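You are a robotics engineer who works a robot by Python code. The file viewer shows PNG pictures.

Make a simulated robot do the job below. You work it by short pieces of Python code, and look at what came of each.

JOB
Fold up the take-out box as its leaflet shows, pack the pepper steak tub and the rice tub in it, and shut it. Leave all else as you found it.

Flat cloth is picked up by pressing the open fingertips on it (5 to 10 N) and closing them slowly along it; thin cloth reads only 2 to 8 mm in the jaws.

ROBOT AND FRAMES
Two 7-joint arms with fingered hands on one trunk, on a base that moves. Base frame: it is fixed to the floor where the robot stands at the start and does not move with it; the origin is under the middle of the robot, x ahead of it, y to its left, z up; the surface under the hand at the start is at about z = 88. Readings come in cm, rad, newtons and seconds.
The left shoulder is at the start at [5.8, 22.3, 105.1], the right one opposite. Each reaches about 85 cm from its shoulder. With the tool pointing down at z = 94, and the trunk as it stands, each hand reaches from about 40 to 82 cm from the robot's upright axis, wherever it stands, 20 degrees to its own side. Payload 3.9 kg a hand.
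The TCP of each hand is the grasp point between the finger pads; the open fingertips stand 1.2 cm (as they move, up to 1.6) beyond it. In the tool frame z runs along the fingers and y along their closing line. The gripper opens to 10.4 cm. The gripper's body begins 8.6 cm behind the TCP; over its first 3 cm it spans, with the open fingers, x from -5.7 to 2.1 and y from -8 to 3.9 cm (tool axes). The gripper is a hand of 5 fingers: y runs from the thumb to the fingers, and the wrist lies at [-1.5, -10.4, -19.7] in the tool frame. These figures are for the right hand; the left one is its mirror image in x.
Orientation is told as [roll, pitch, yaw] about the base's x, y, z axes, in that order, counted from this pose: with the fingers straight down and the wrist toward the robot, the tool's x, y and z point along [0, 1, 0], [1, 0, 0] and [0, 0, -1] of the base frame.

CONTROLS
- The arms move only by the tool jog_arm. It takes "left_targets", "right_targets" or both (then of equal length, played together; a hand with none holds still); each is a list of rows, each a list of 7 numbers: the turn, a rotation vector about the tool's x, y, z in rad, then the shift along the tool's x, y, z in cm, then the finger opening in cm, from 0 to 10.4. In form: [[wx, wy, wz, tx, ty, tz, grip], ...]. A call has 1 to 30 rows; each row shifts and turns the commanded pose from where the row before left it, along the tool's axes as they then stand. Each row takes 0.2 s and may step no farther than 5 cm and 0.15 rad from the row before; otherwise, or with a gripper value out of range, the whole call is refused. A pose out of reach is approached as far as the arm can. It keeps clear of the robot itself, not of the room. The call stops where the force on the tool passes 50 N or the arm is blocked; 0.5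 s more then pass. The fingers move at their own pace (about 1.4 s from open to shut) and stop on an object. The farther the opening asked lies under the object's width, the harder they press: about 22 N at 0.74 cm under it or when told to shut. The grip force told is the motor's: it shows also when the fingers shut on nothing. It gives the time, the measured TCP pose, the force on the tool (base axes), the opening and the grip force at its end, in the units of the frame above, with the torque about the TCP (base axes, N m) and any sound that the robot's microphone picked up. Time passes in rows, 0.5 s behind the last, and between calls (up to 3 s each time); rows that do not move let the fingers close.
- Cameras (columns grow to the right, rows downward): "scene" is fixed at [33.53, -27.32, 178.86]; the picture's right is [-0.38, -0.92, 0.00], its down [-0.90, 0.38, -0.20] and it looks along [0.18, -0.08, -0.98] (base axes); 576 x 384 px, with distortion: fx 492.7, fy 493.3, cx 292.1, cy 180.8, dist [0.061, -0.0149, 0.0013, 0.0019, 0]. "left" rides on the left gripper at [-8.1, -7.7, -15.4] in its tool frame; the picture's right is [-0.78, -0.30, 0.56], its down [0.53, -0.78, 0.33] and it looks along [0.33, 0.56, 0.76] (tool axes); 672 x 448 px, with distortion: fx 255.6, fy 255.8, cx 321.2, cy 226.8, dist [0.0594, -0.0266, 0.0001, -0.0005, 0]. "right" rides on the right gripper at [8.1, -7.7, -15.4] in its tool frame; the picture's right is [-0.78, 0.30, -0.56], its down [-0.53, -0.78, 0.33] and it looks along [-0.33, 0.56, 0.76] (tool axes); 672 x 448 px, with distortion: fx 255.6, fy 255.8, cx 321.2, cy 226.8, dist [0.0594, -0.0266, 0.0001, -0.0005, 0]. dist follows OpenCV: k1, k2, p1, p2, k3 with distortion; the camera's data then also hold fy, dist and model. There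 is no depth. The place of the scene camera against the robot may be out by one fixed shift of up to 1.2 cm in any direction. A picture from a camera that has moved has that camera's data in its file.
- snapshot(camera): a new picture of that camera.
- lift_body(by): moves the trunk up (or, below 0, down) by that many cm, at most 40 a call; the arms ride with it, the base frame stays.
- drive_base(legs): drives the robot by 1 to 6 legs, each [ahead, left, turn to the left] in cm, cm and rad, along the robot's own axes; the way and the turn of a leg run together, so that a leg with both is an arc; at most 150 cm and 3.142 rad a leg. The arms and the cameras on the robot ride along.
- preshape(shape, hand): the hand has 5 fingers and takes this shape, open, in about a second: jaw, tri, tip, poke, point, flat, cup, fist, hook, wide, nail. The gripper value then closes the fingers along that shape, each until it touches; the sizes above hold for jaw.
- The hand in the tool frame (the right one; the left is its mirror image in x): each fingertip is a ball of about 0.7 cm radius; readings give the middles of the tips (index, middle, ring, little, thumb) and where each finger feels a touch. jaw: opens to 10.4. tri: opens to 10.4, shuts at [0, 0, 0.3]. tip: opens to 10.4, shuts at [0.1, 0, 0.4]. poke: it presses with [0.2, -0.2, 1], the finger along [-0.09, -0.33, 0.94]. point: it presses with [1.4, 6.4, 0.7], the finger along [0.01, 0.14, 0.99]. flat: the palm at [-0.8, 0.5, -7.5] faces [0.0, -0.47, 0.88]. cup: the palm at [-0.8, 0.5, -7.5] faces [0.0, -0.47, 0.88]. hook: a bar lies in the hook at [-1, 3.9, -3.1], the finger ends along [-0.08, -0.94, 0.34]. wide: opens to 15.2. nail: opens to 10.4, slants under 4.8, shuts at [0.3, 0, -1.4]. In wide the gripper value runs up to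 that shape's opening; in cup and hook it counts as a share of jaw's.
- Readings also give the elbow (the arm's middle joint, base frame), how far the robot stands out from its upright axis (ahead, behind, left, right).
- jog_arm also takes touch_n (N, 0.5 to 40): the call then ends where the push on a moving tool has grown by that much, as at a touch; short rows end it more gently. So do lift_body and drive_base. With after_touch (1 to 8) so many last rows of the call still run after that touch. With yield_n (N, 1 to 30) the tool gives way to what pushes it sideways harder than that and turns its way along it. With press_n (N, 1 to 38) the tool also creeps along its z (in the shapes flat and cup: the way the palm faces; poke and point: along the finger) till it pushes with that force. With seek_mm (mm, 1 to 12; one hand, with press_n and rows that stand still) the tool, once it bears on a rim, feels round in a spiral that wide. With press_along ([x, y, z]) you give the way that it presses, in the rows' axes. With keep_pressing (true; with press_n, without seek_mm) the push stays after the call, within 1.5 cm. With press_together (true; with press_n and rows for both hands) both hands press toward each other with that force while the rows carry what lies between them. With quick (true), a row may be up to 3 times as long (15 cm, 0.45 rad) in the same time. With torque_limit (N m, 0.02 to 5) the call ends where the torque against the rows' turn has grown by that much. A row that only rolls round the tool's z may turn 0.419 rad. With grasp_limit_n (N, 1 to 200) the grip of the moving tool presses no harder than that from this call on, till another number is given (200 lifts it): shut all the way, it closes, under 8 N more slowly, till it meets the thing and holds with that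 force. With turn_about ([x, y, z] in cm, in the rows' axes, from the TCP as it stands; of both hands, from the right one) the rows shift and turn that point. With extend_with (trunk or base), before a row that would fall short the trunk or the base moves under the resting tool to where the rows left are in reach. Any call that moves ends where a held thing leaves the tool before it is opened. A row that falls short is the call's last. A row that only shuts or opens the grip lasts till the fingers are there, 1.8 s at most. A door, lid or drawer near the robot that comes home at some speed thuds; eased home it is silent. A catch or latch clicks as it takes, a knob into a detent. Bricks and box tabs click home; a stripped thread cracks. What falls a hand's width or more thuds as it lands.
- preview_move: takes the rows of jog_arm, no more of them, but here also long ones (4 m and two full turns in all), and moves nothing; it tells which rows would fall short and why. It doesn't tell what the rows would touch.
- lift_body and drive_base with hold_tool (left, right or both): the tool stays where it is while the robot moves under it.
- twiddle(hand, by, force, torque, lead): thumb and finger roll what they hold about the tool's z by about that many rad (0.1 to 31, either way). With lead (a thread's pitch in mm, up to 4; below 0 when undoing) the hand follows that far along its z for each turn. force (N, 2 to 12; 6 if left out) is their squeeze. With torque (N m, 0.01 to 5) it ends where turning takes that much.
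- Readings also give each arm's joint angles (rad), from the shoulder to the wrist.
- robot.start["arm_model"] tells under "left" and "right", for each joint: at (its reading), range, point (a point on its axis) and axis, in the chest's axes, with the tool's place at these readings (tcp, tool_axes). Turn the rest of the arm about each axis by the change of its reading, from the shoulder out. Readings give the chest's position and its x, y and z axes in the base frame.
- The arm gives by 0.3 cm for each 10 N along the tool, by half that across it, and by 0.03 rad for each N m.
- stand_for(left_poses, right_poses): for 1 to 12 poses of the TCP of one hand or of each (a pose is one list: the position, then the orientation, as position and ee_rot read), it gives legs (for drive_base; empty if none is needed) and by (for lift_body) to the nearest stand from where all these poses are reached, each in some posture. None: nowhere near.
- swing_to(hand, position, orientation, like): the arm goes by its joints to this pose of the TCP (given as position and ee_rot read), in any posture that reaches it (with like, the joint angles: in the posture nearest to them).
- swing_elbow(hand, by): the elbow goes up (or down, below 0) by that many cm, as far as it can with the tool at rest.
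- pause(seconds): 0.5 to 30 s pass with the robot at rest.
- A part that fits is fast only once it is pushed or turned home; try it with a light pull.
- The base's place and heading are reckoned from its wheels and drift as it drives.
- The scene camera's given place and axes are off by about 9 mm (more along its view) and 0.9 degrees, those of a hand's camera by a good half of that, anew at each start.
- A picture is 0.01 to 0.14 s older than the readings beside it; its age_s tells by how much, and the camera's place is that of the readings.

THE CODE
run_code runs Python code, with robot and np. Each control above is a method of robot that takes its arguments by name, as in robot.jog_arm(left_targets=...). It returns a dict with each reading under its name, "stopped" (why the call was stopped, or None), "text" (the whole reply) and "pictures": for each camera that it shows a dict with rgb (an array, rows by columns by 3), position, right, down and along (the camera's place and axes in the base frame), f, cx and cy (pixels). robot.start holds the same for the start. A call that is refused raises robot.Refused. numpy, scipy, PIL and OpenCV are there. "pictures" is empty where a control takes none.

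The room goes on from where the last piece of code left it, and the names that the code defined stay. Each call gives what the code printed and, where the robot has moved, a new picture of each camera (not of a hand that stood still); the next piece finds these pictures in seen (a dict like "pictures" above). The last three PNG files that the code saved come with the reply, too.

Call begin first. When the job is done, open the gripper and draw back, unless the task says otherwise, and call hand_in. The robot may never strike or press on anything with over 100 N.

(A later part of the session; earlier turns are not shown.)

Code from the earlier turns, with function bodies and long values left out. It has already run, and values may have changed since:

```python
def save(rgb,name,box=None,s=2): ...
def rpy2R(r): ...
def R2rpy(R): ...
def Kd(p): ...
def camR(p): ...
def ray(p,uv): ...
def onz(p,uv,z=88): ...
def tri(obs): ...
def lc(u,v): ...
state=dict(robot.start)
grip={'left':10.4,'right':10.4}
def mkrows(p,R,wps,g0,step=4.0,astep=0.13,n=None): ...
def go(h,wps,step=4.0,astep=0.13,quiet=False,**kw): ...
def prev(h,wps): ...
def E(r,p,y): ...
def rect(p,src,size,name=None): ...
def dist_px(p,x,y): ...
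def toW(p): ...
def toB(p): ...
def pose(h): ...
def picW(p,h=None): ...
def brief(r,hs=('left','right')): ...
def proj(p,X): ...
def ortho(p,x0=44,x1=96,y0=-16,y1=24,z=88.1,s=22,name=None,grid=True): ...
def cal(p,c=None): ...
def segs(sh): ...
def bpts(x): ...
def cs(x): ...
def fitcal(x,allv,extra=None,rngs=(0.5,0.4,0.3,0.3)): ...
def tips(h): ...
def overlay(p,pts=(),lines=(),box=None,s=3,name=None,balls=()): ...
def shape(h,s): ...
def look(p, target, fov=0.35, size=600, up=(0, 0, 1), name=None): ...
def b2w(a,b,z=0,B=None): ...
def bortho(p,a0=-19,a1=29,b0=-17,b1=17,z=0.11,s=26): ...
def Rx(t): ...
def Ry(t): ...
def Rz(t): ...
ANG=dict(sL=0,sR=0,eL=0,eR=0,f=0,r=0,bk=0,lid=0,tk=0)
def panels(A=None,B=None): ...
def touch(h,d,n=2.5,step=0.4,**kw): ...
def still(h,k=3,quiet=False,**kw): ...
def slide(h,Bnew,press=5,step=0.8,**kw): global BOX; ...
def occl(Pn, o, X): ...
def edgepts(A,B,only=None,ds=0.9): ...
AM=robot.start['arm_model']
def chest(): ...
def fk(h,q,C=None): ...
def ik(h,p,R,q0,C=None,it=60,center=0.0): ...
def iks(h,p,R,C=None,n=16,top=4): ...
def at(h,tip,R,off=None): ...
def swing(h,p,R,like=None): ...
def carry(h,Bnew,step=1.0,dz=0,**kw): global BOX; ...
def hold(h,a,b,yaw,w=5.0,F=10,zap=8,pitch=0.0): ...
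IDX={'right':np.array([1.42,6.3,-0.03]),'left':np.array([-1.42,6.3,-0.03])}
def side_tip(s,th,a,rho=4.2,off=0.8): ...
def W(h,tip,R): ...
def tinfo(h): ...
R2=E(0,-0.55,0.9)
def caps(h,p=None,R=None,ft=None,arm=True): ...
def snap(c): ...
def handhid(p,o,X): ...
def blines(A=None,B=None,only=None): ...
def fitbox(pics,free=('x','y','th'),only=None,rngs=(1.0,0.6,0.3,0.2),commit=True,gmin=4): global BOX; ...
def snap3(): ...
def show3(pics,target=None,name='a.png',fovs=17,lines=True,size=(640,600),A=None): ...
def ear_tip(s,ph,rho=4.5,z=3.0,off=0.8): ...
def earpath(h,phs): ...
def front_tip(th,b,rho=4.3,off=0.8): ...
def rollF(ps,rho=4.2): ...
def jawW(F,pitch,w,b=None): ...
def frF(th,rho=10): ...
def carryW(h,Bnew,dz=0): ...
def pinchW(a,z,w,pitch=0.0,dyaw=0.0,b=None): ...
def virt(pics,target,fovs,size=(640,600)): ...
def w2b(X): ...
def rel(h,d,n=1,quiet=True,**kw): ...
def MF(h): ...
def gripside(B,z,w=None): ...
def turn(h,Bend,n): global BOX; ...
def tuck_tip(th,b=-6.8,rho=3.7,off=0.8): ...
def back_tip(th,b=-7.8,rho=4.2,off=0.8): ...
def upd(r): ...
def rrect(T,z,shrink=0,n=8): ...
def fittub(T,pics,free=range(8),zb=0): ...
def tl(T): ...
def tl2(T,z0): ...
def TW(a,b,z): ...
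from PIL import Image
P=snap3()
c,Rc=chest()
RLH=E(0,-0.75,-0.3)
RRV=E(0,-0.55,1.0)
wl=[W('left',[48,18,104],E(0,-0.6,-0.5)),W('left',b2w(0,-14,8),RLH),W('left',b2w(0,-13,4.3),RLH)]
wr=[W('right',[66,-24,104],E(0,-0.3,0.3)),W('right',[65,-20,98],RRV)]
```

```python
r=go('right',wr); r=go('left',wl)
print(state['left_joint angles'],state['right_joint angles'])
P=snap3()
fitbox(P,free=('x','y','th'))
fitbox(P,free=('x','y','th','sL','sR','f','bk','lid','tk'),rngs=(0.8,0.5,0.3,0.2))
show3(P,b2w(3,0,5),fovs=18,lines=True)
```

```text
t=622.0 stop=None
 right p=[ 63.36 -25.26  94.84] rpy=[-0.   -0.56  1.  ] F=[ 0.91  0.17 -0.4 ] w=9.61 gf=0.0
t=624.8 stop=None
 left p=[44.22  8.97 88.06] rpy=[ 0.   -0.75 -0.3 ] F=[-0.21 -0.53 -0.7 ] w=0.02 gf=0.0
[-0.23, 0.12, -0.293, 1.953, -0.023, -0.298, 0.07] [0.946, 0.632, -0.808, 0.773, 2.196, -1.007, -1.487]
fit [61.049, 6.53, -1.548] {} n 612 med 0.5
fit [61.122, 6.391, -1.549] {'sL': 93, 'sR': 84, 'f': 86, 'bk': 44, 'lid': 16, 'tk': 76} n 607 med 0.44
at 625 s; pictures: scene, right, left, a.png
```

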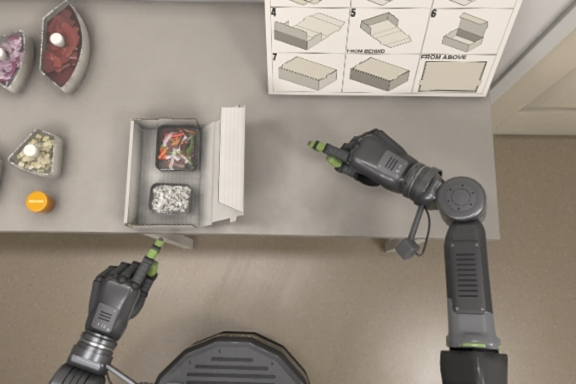

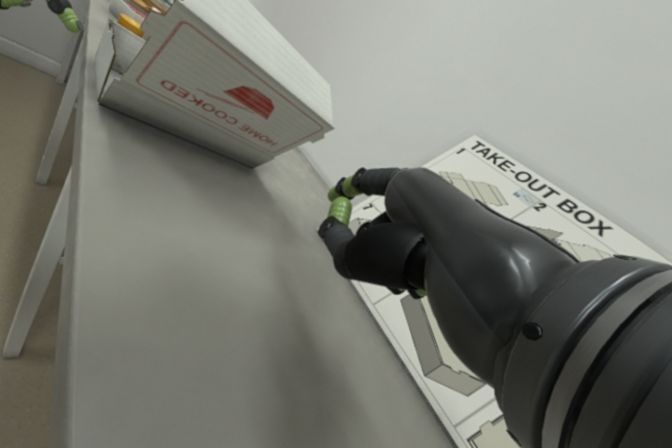

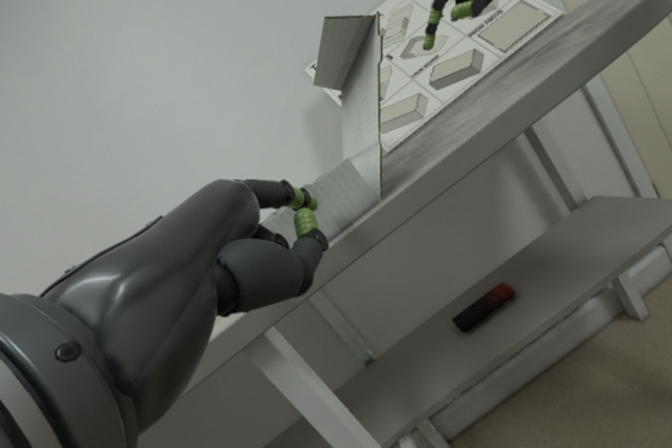

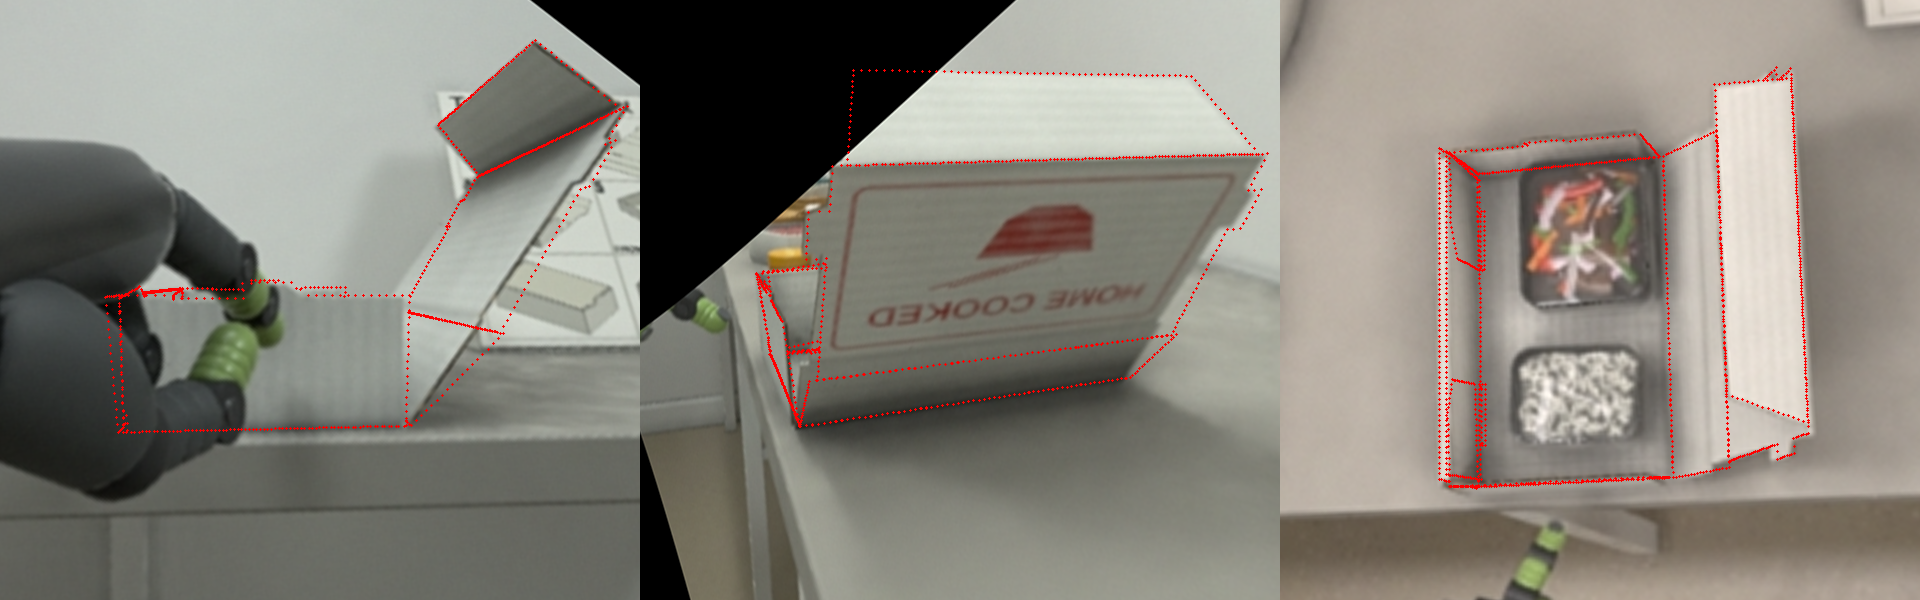

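```python
ANG.update(bk=56,lid=-1,tk=84)
fitbox(P,free=('x','y','th','sL','sR','f','bk','lid','tk'),rngs=(0.3,0.2))
def zoomwall(P):
    a=look(P[1],b2w(3,-9.6,3),fov=0.16,size=(450,500)); b=look(P[2],b2w(0,-9.6,3),fov=0.085,size=(500,500),up=(1,0,0))
    return np.hstack([a['rgb'],b['rgb']])
z0=zoomwall(P)
L='left'
r=go(L,[W(L,b2w(0.5,-11.3,4.6),RLH)],step=1,quiet=True); tinfo(L)
for i in range(9):
    r=rel(L,[0.15,0,0]); r=still(L,3,quiet=True)
    print(w2b(tips(L)[0]),r['left_mean force'],state.get('left_touch'))
P=snap3()
z1=zoomwall(P)
Image.fromarray(np.hstack([z0,z1])).save('b.png')
fitbox(P,free=('x','y','th','sL','sR'),rngs=(0.6,0.4,0.3,0.2))
```

```text
fit [61.061, 6.544, -1.55] {'sL': 92, 'sR': 85, 'f': 87, 'bk': 56, 'lid': -2, 'tk': 83} n 661 med 0.35
   idx [49.77  5.61 92.54] touch None
[  0.72 -11.24   4.6 ] [-0.13, -0.3, 0.09] None
[  0.72 -11.     4.52] [0.27, 0.01, 0.17] None
[  0.75 -10.91   4.54] [-0.21, 0.02, 0.16] None
[  0.76 -10.79   4.48] [-0.1, 0.12, 0.04] None
[  0.74 -10.6    4.26] [-0.4, -0.11, 0.06] None
[  0.66 -10.63   4.5 ] [-0.73, 0.06, -0.42] [[-0.96, 6.9, 0.53], None, None, None, None]
[  0.73 -10.49   4.46] [-0.71, 0.09, -0.14] [[-0.98, 6.83, 0.47], None, None, None, None]
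[  0.63 -10.26   4.58] [0.0, 0.16, -0.14] None
[  0.78 -10.14   4.68] [-1.05, 0.3, -0.51] [[-1.02, 7.03, 0.5], None, None, None, None]
fit [61.459, 6.425, -1.537] {'sL': 101, 'sR': 85} n 634 med 0.26
at 640 s; pictures: scene, left, b.png
```

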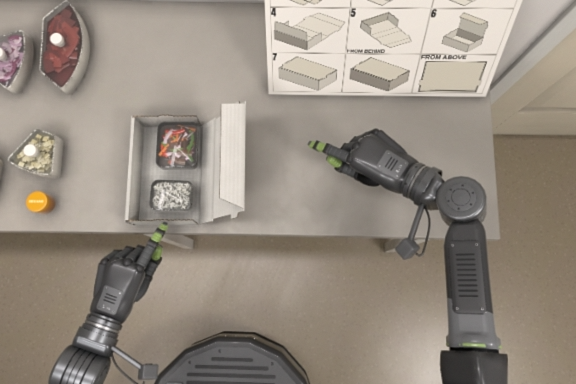

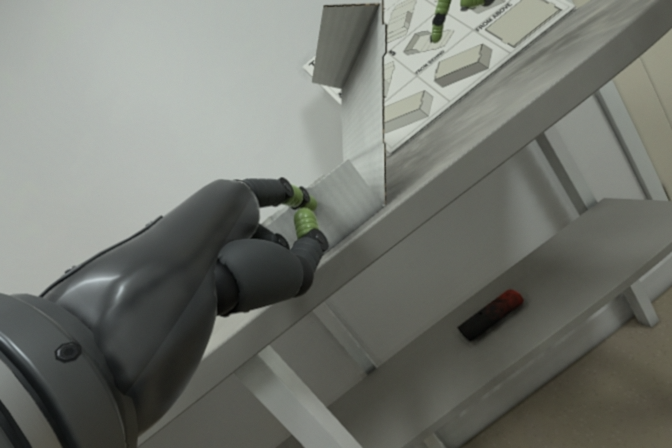

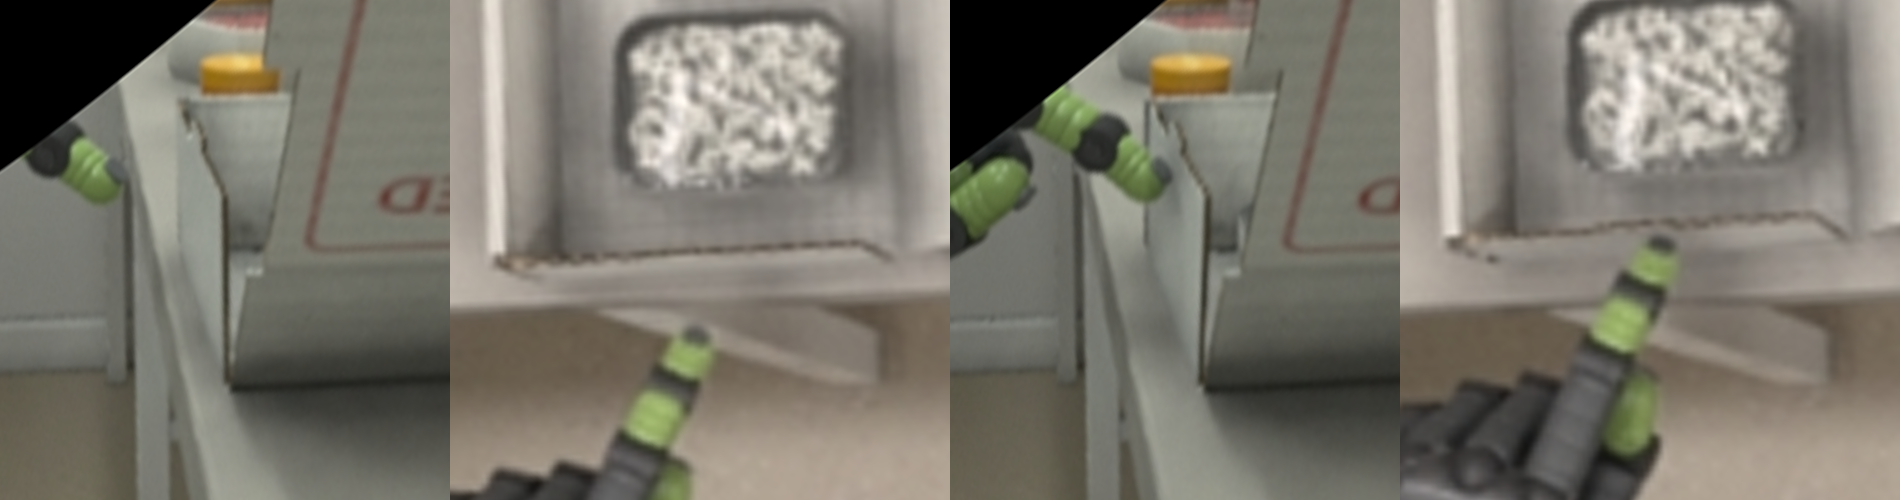

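```python
r=rel(L,[-2.5,0,0],n=2)
acc={'left':[],'right':[]}
for i in range(6):
    r=still(L,1,quiet=True)
    for k in acc: acc[k].append(r[k+'_fingertips'][0])
for k in acc: print(k,np.mean(acc[k],0),np.std(acc[k],0))
ANG.update(sL=91,sR=90)
P=snap3()
fitbox(P,free=('x','y','th'),rngs=(0.6,0.4,0.3,0.2))
def hinge(th):
    t=np.radians(th); return np.array([5.9+5.45*np.cos(t),0.08+5.45*np.sin(t)])
def inbk(th,s,b=-8.6,off=0.83):
    t=np.radians(th); return b2w(5.9+s*np.cos(t)-off*np.sin(t),b,0.08+s*np.sin(t)+off*np.cos(t))
def onlid(th,ab,rho,b=-3.5,off=0.83):
    H=hinge(th); t=np.radians(ab); return b2w(H[0]+rho*np.cos(t)+off*np.sin(t),b,H[1]+rho*np.sin(t)-off*np.cos(t))
RP=E(0,-0.7,1.0); Rr='right'
wl=[W(L,inbk(56,4.6,-12.5,1.2),RLH),W(L,inbk(56,4.6,-8.6,1.2),RLH)]
wr=[W(Rr,onlid(56,56,9,off=3),RP),W(Rr,onlid(56,56,9,off=1.3),RP)]
prev(L,wl+[W(L,inbk(25,2.7),RLH),W(L,inbk(0,2.7),RLH)])
prev(Rr,wr+[W(Rr,onlid(0,75,9),RP),W(Rr,onlid(0,100,9),RP),W(Rr,onlid(0,128,9),RP)])
```

```text
left [-1.46  6.17 -0.08] [0. 0. 0.]
right [1.42 6.33 0.02] [0. 0. 0.]
fit [61.408, 6.449, -1.534] {} n 683 med 0.27
every row is in reach
left fingertips at the last pose, as now bent (base frame): [[50.1, -17.5, 88.6], [44.8, -9.9, 88.2], [45.4, -8.3, 88.3], [46.0, -7.3, 88.7], [46.7, -15.2, 88.5]]
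every row is in reach
right fingertips at the last pose, as now bent (base frame): [[55.7, -17.0, 95.5], [49.6, -24.1, 95.3], [49.9, -25.6, 95.5], [50.3, -26.8, 95.9], [52.0, -19.1, 95.4]]
at 642 s; pictures: scene, left
```

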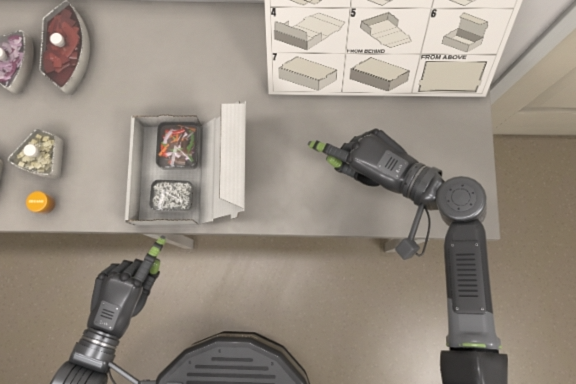

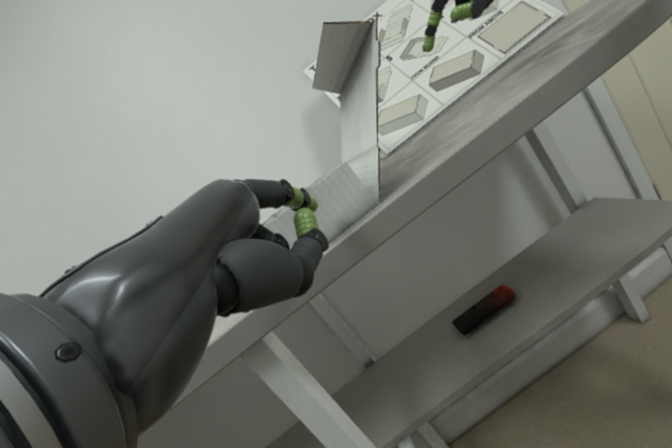

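```python
wl=[W(L,inbk(56,4.6,-12.5,1.2),RLH),W(L,inbk(56,4.6,-8.7,1.2),RLH)]
r=go(L,wl[:1],step=2,quiet=True); r=go(L,wl[1:],step=0.8); tinfo(L)
r=go(Rr,wr[:1],step=2.5,quiet=True); r=go(Rr,wr[1:],step=0.6); tinfo(Rr)
P=snap3()
show3(P,b2w(6,-4,6),fovs=15,lines=True)
```

```text
t=645.3 stop=None
 left p=[49.12  1.41 88.13] rpy=[ 0.   -0.75 -0.3 ] F=[-0.59  0.62 -0.4 ] w=0.00 gf=0.1
   idx [52.96 -1.31 92.38] touch None
t=648.5 stop=None
 right p=[ 56.97 -13.54  95.29] rpy=[ 0.  -0.7  1. ] F=[ 0.08 -0.18 -0.3 ] w=9.61 gf=0.1
   idx [58.41 -8.69 99.35] touch None
at 648 s; pictures: scene, right, left, a.png
```

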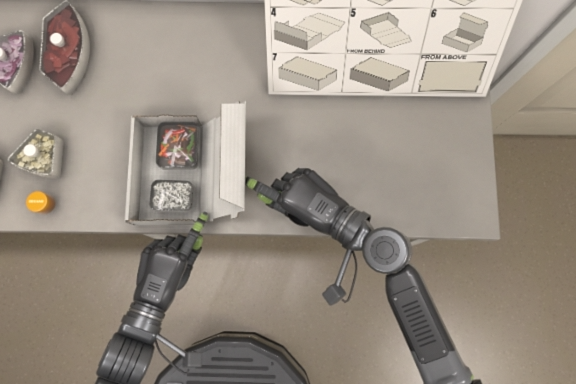

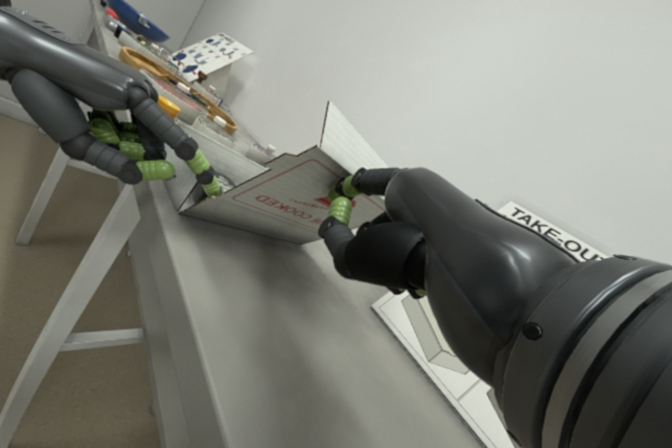

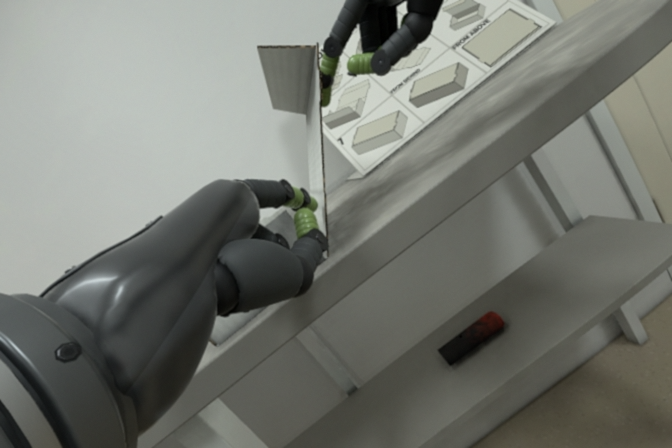

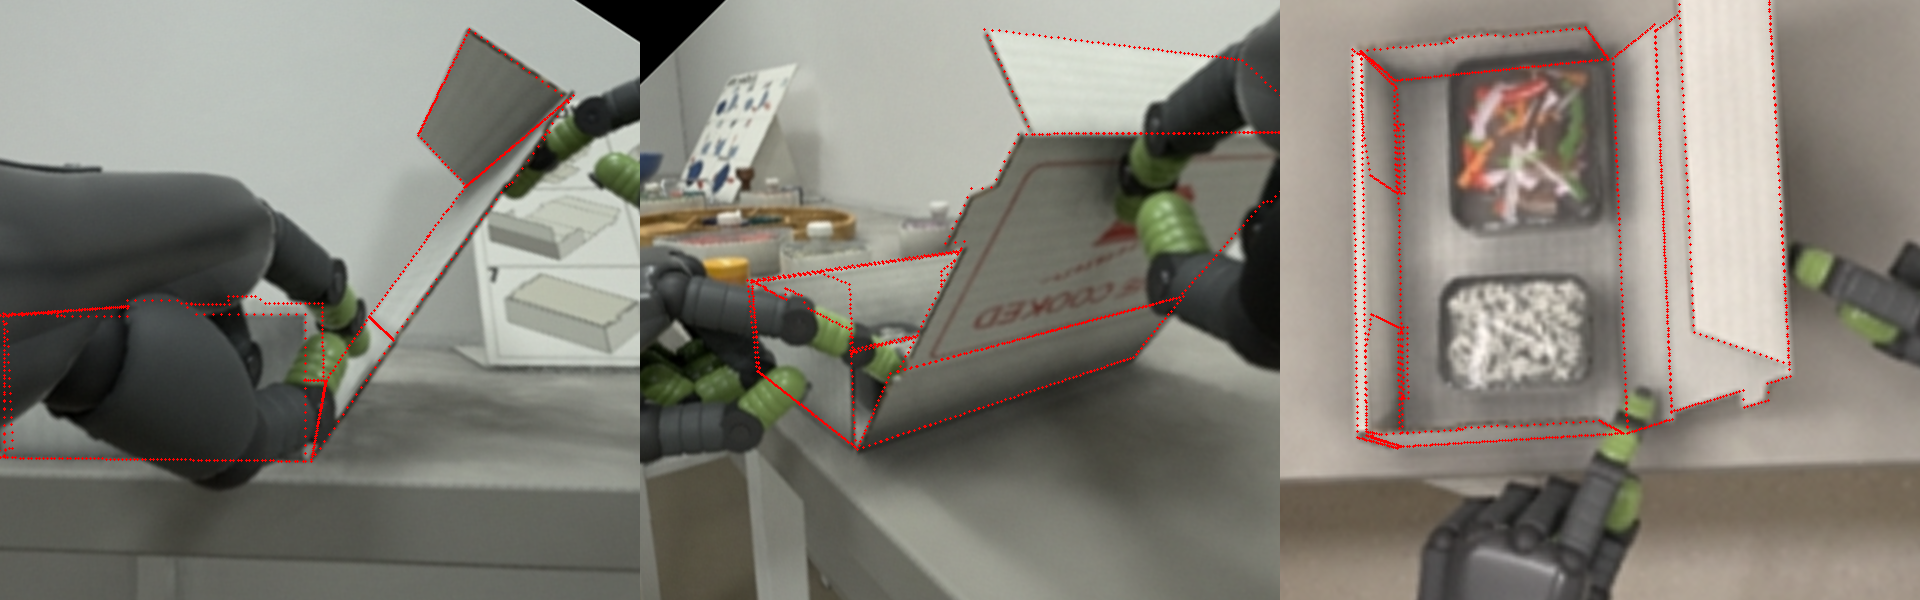

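```python
def go2(wl,wr,**kw):
    rows={}
    for k,w in (('left',wl),('right',wr)):
        p,R=pose(k); rows[k],g=mkrows(p,R,w,grip[k],step=4.9,astep=0.149); grip[k]=g
    assert len(rows['left'])==len(rows['right'])==len(wl),(len(rows['left']),len(rows['right']))
    r=upd(robot.jog_arm(left_targets=rows['left'],right_targets=rows['right'],**kw)); brief(r,('left','right')); return r
us=np.linspace(0,1,15)[1:]
wl=[W(L,inbk(56-28*u,4.6-1.6*u,-8.7),RLH) for u in us]; wr=[W(Rr,onlid(56-28*u,56+8*u,9,off=1.0),RP) for u in us]
r=go2(wl+wl[-1:]*4,wr+wr[-1:]*4)
P=snap3()
ANG.update(bk=28,lid=36)
fitbox(P,free=('x','y','th','bk','lid'),rngs=(0.6,0.4,0.3,0.2))
show3(P,b2w(6,-4,6),fovs=15,lines=True)
```

```text
t=652.5 stop=None
 left p=[49.1   0.49 86.3 ] rpy=[-0.   -0.76 -0.3 ] F=[0.46 0.96 5.1 ] w=0.00 gf=0.0
 right p=[ 57.09 -14.05  94.16] rpy=[-0.01 -0.71  1.  ] F=[ 0.42 -1.23 -0.2 ] w=0.00 gf=0.1
  | left_mean force: [0.53, 0.38, 5.21]
  | left_touch: [[-1.76, 6.18, 0.32], -, -, -, -]
  | right_mean force: [0.17, -0.54, -0.55]
  | right_touch: [[1.89, 6.93, -0.09], -, -, -, -]
fit [61.46, 6.454, -1.535] {'bk': 40, 'lid': 16} n 589 med 0.37
at 653 s; pictures: scene, right, left, a.png
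```

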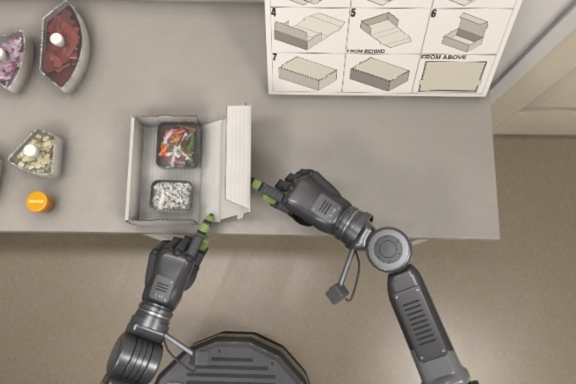

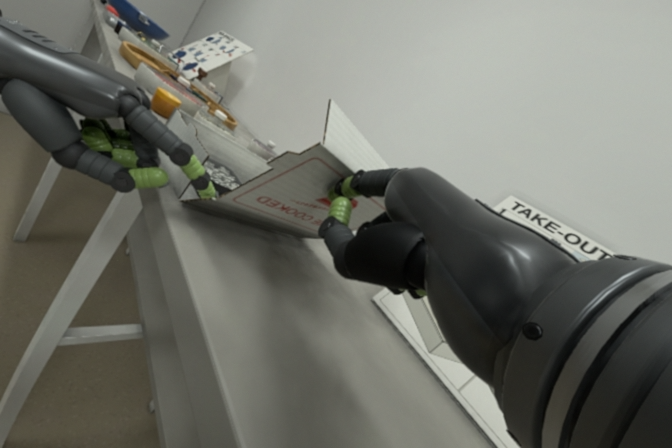

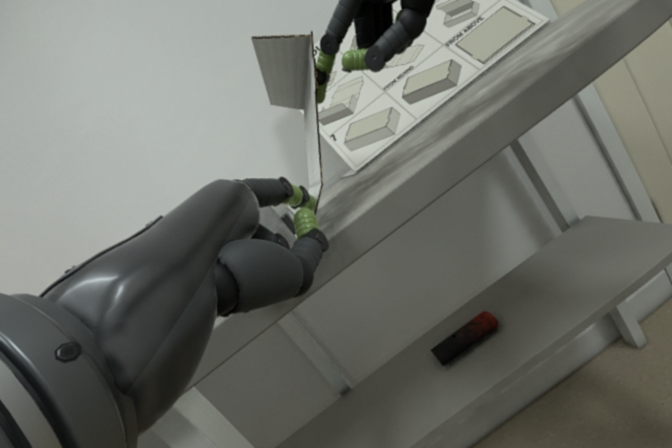

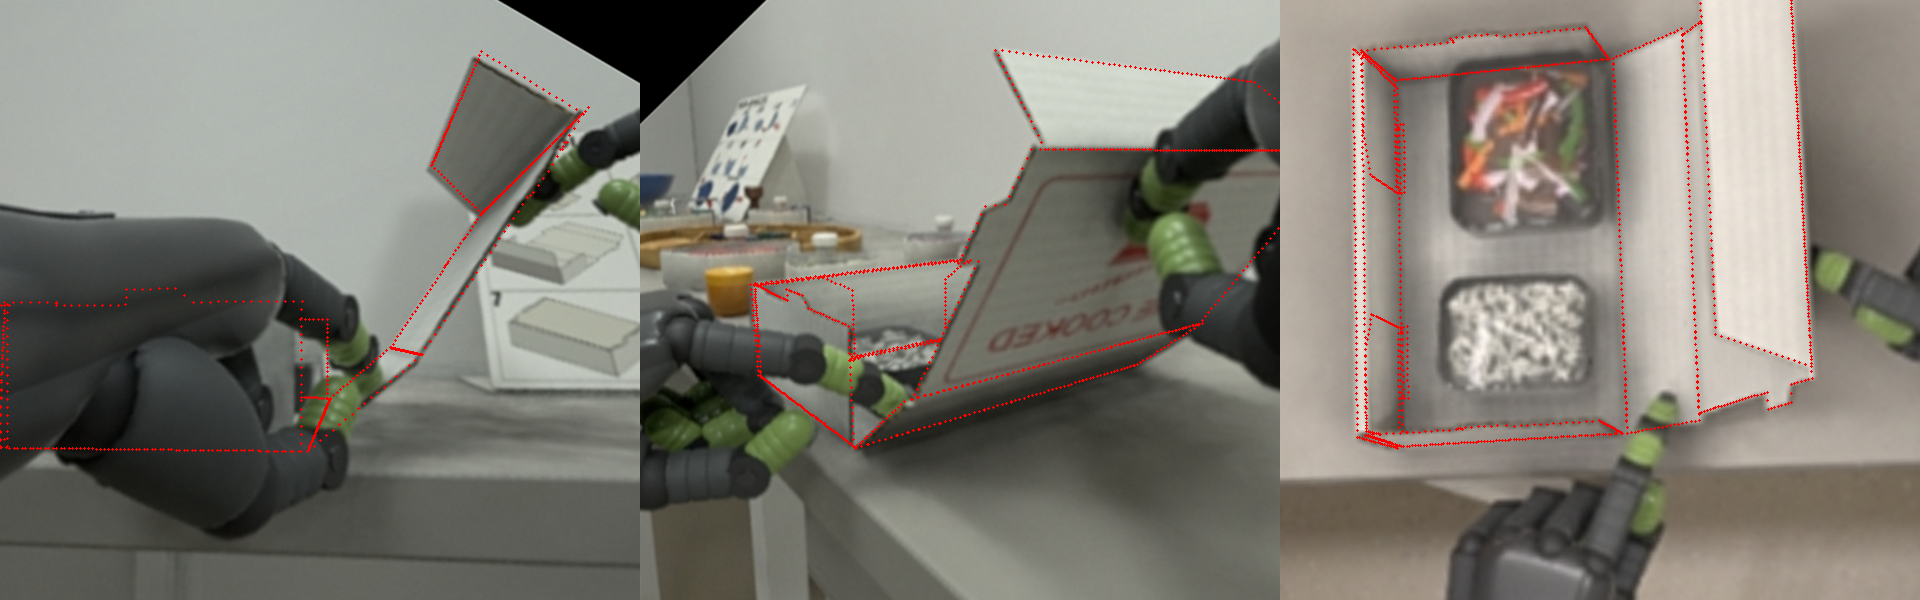

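```python
us=np.linspace(0,1,15)[1:]
wl=[W(L,inbk(28-26*u,3.0,-8.7),RLH) for u in us]; wr=[W(Rr,onlid(28-18*u,64+14*u,9,off=1.0),RP) for u in us]
r=go2(wl+wl[-1:]*4,wr+wr[-1:]*4)
print(w2b(tips(L)[0]),w2b(tips(Rr)[0]),w2b(tips(L)[4]))
P=snap3()
ANG.update(bk=12,lid=62)
fitbox(P,free=('x','y','th','bk','lid'),rngs=(0.6,0.4,0.3,0.2))
show3(P,b2w(6,-4,6),fovs=15,lines=True)
```

```text
t=656.6 stop=None
 left p=[48.96 -0.09 84.68] rpy=[ 0.   -0.75 -0.3 ] F=[ 0.8  -0.09  4.4 ] w=9.60 gf=0.0
 right p=[ 56.92 -12.65  93.61] rpy=[-0.   -0.7   1.01] F=[ 0.57 -0.3  -0.6 ] w=9.59 gf=0.0
  | left_mean force: [0.23, -1.0, 4.18]
  | left_touch: [[-1.42, 5.76, 0.38], -, -, -, -]
  | right_mean force: [-0.12, -0.77, -0.48]
  | right_touch: [[1.91, 6.77, 0.38], -, -, -, -]
[ 8.92 -8.88  0.82] [14.29 -3.68  9.8 ] [  7.88 -12.87   0.75]
fit [61.505, 6.426, -1.535] {'bk': 7, 'lid': 70} n 499 med 0.34
at 657 s; pictures: scene, right, left, a.png
```

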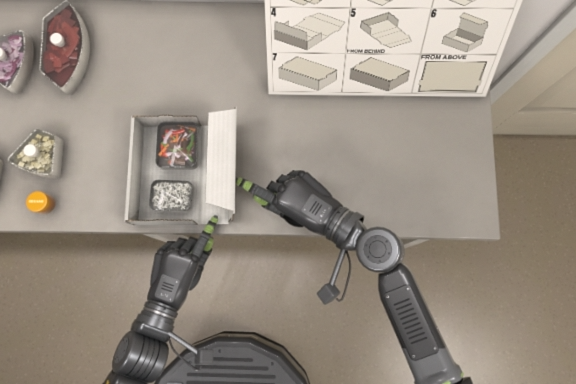

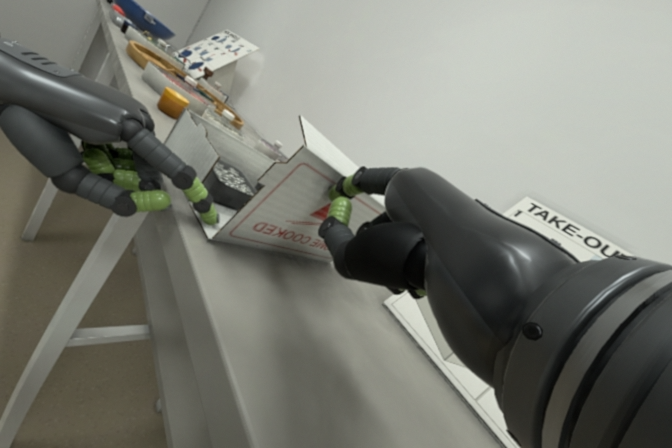

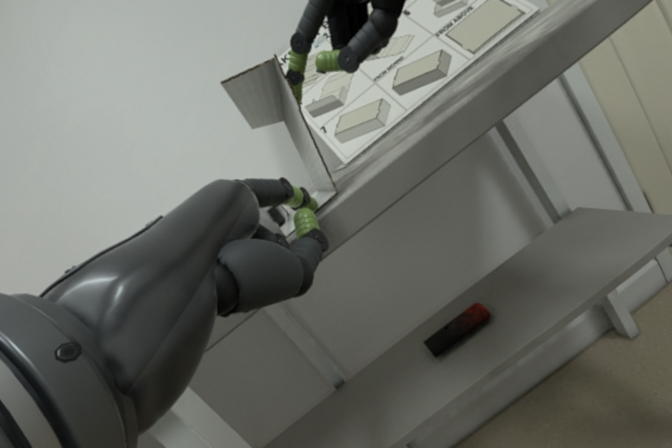

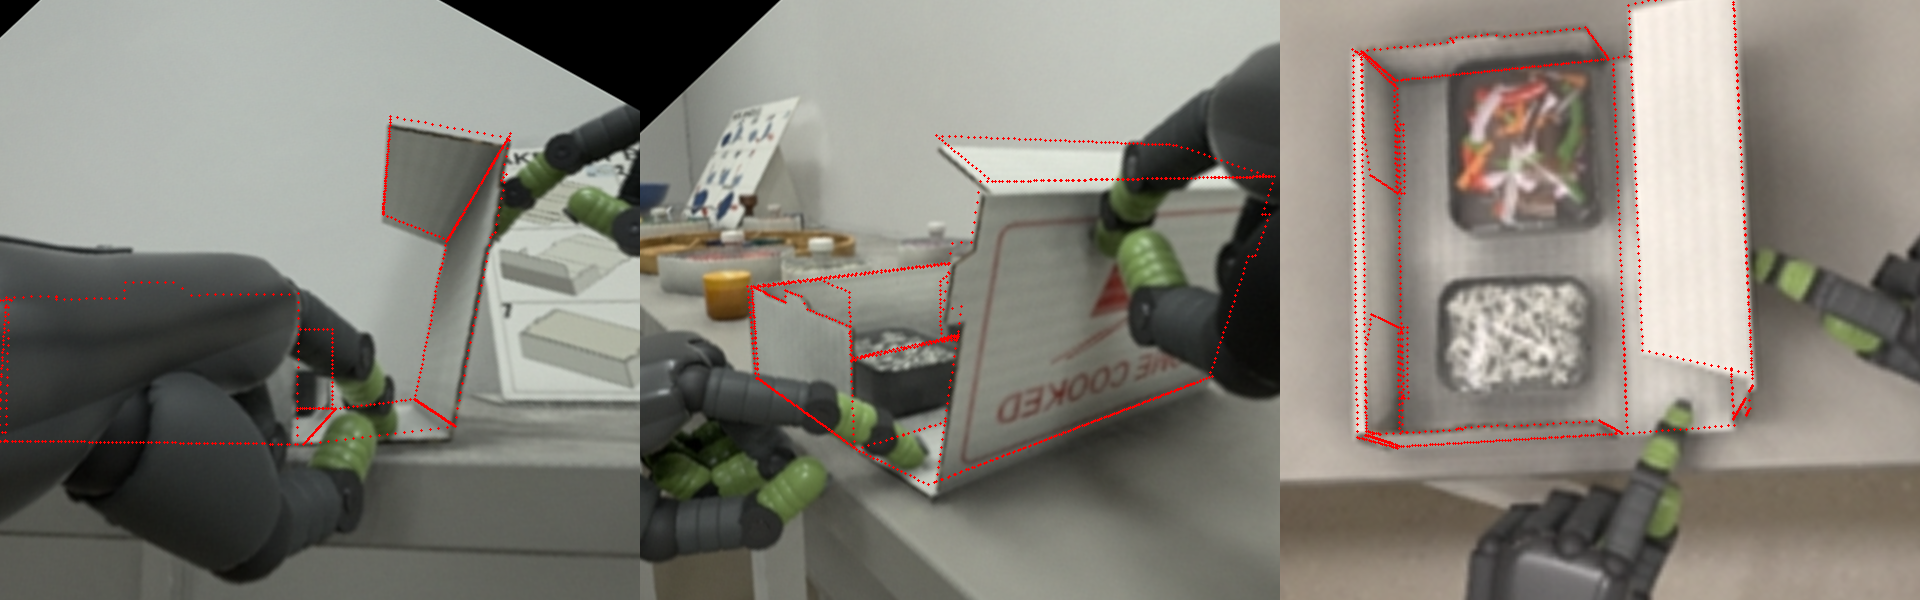

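```python
r=rel(L,[0,0,-0.15]); 
wr=[W(Rr,onlid(2,ab,9,off=0.9),RP) for ab in np.arange(80,117,3)]
r=go(Rr,wr,step=1); r=still(Rr,4)
P=snap3()
ANG.update(bk=2,lid=113)
fitbox(P,free=('x','y','th','lid'),rngs=(0.6,0.4,0.3,0.2))
show3(P,b2w(5,-4,5),fovs=15,lines=True)
```

```text
t=660.6 stop=None
 right p=[56.9  -6.78 92.49] rpy=[ 0.01 -0.7   0.99] F=[ 0.61 -1.15  0.  ] w=9.58 gf=0.1
  | left_touch: [[-1.42, 5.86, 0.38], -, -, -, -]
  | right_touch: [[1.88, 6.85, 0.48], -, -, -, -]
t=661.8 stop=None
 right p=[56.88 -6.82 92.48] rpy=[ 0.01 -0.7   0.99] F=[ 0.17 -0.14  0.4 ] w=0.00 gf=0.1
  | left_mean force: [0.02, -0.06, 3.17]
  | left_touch: [[-1.42, 5.91, 0.4], -, -, -, -]
  | right_mean force: [-0.25, -0.45, 0.34]
  | right_touch: [[1.73, 6.77, 0.5], -, -, -, -]
fit [61.406, 6.55, -1.533] {'lid': 113} n 516 med 0.29
at 662 s; pictures: scene, right, left, a.png
```

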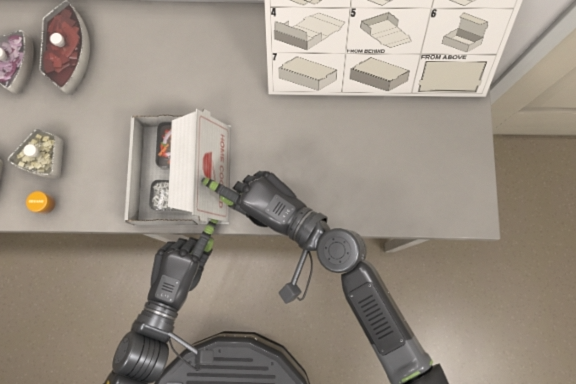

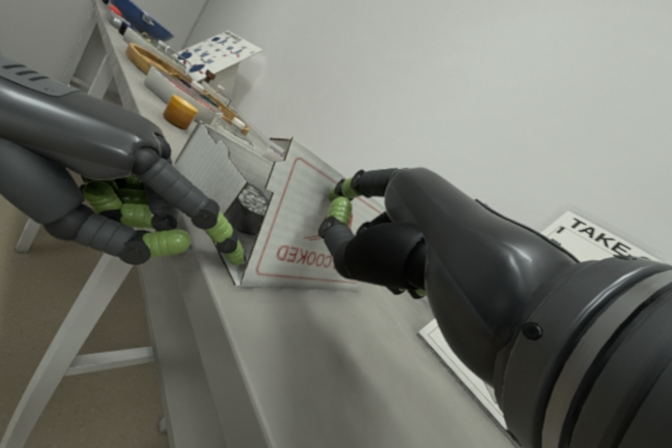

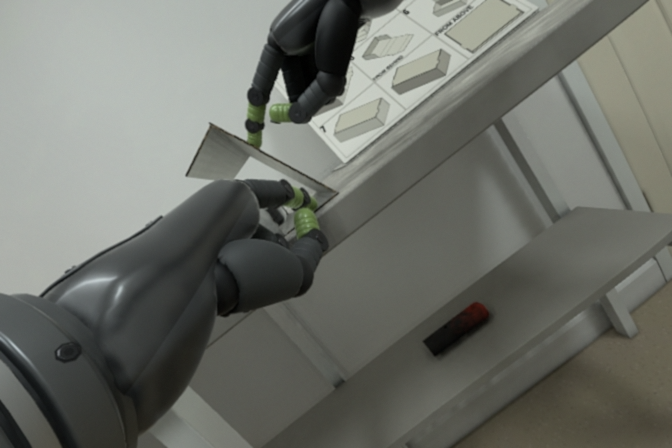

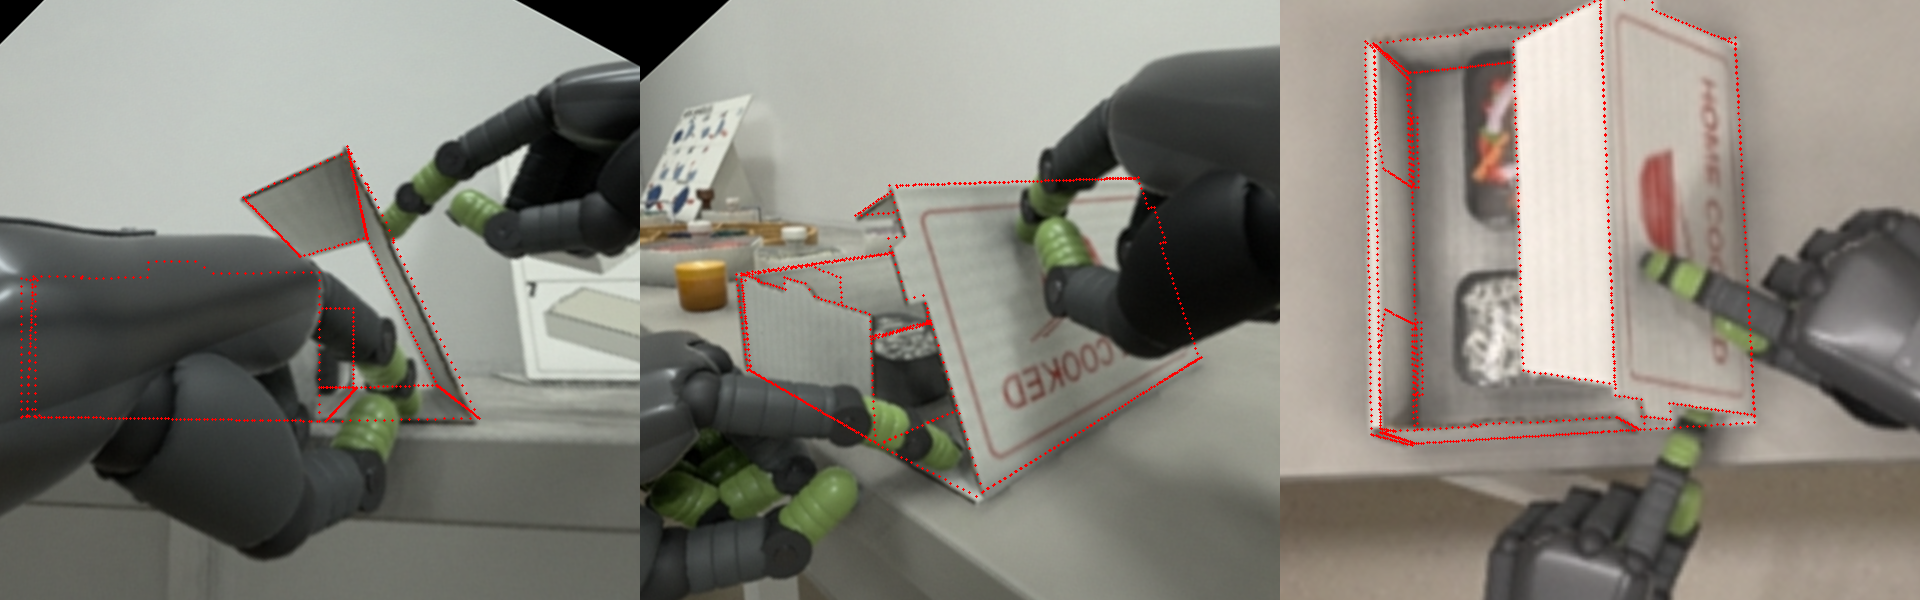

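```python
wr=[W(Rr,onlid(2,ab,9,off=0.9),RP) for ab in np.arange(118,129,2)]
r=go(Rr,wr,step=1,quiet=True); r=still(Rr,8)
P1=snap3(); ANG.update(lid=126); fitbox(P1,free=('lid',),rngs=(0.5,0.3,0.2))
show3(P1,b2w(5,-4,5),fovs=15,lines=True,name='b.png')
wr=[W(Rr,onlid(2,ab,9,off=0.9),RP) for ab in np.arange(124,74,-6)]
r=go(Rr,wr,step=1.2,quiet=True); r=still(Rr,8)
P=snap3()
ANG.update(lid=93)
fitbox(P,free=('lid',),rngs=(1.5,1.0,0.6,0.3,0.2))
show3(P,b2w(5,-4,5),fovs=15,lines=True)
```

```text
t=665.6 stop=None
 right p=[56.9  -4.67 91.98] rpy=[-0.01 -0.7   1.01] F=[-0.14 -0.17  0.8 ] w=9.60 gf=0.1
  | left_mean force: [-0.24, 0.23, 2.8]
  | left_touch: [[-1.42, 5.91, 0.27], -, -, -, -]
  | right_mean force: [-0.26, -0.5, 0.31]
  | right_touch: [[1.85, 6.78, 0.5], -, -, -, -]
fit [61.406, 6.55, -1.533] {'lid': 125} n 463 med 0.27
t=669.7 stop=None
 right p=[ 57.02 -12.93  92.59] rpy=[ 0.   -0.7   0.99] F=[ 0.67 -0.8  -0.4 ] w=0.00 gf=0.2
  | left_mean force: [0.14, -0.34, 2.99]
  | left_touch: [[-1.43, 5.96, 0.33], -, -, -, -]
  | right_mean force: [0.14, 0.07, -0.17]
fit [61.406, 6.55, -1.533] {'lid': 93} n 563 med 0.46
at 670 s; pictures: scene, right, left, b.png, a.png
```

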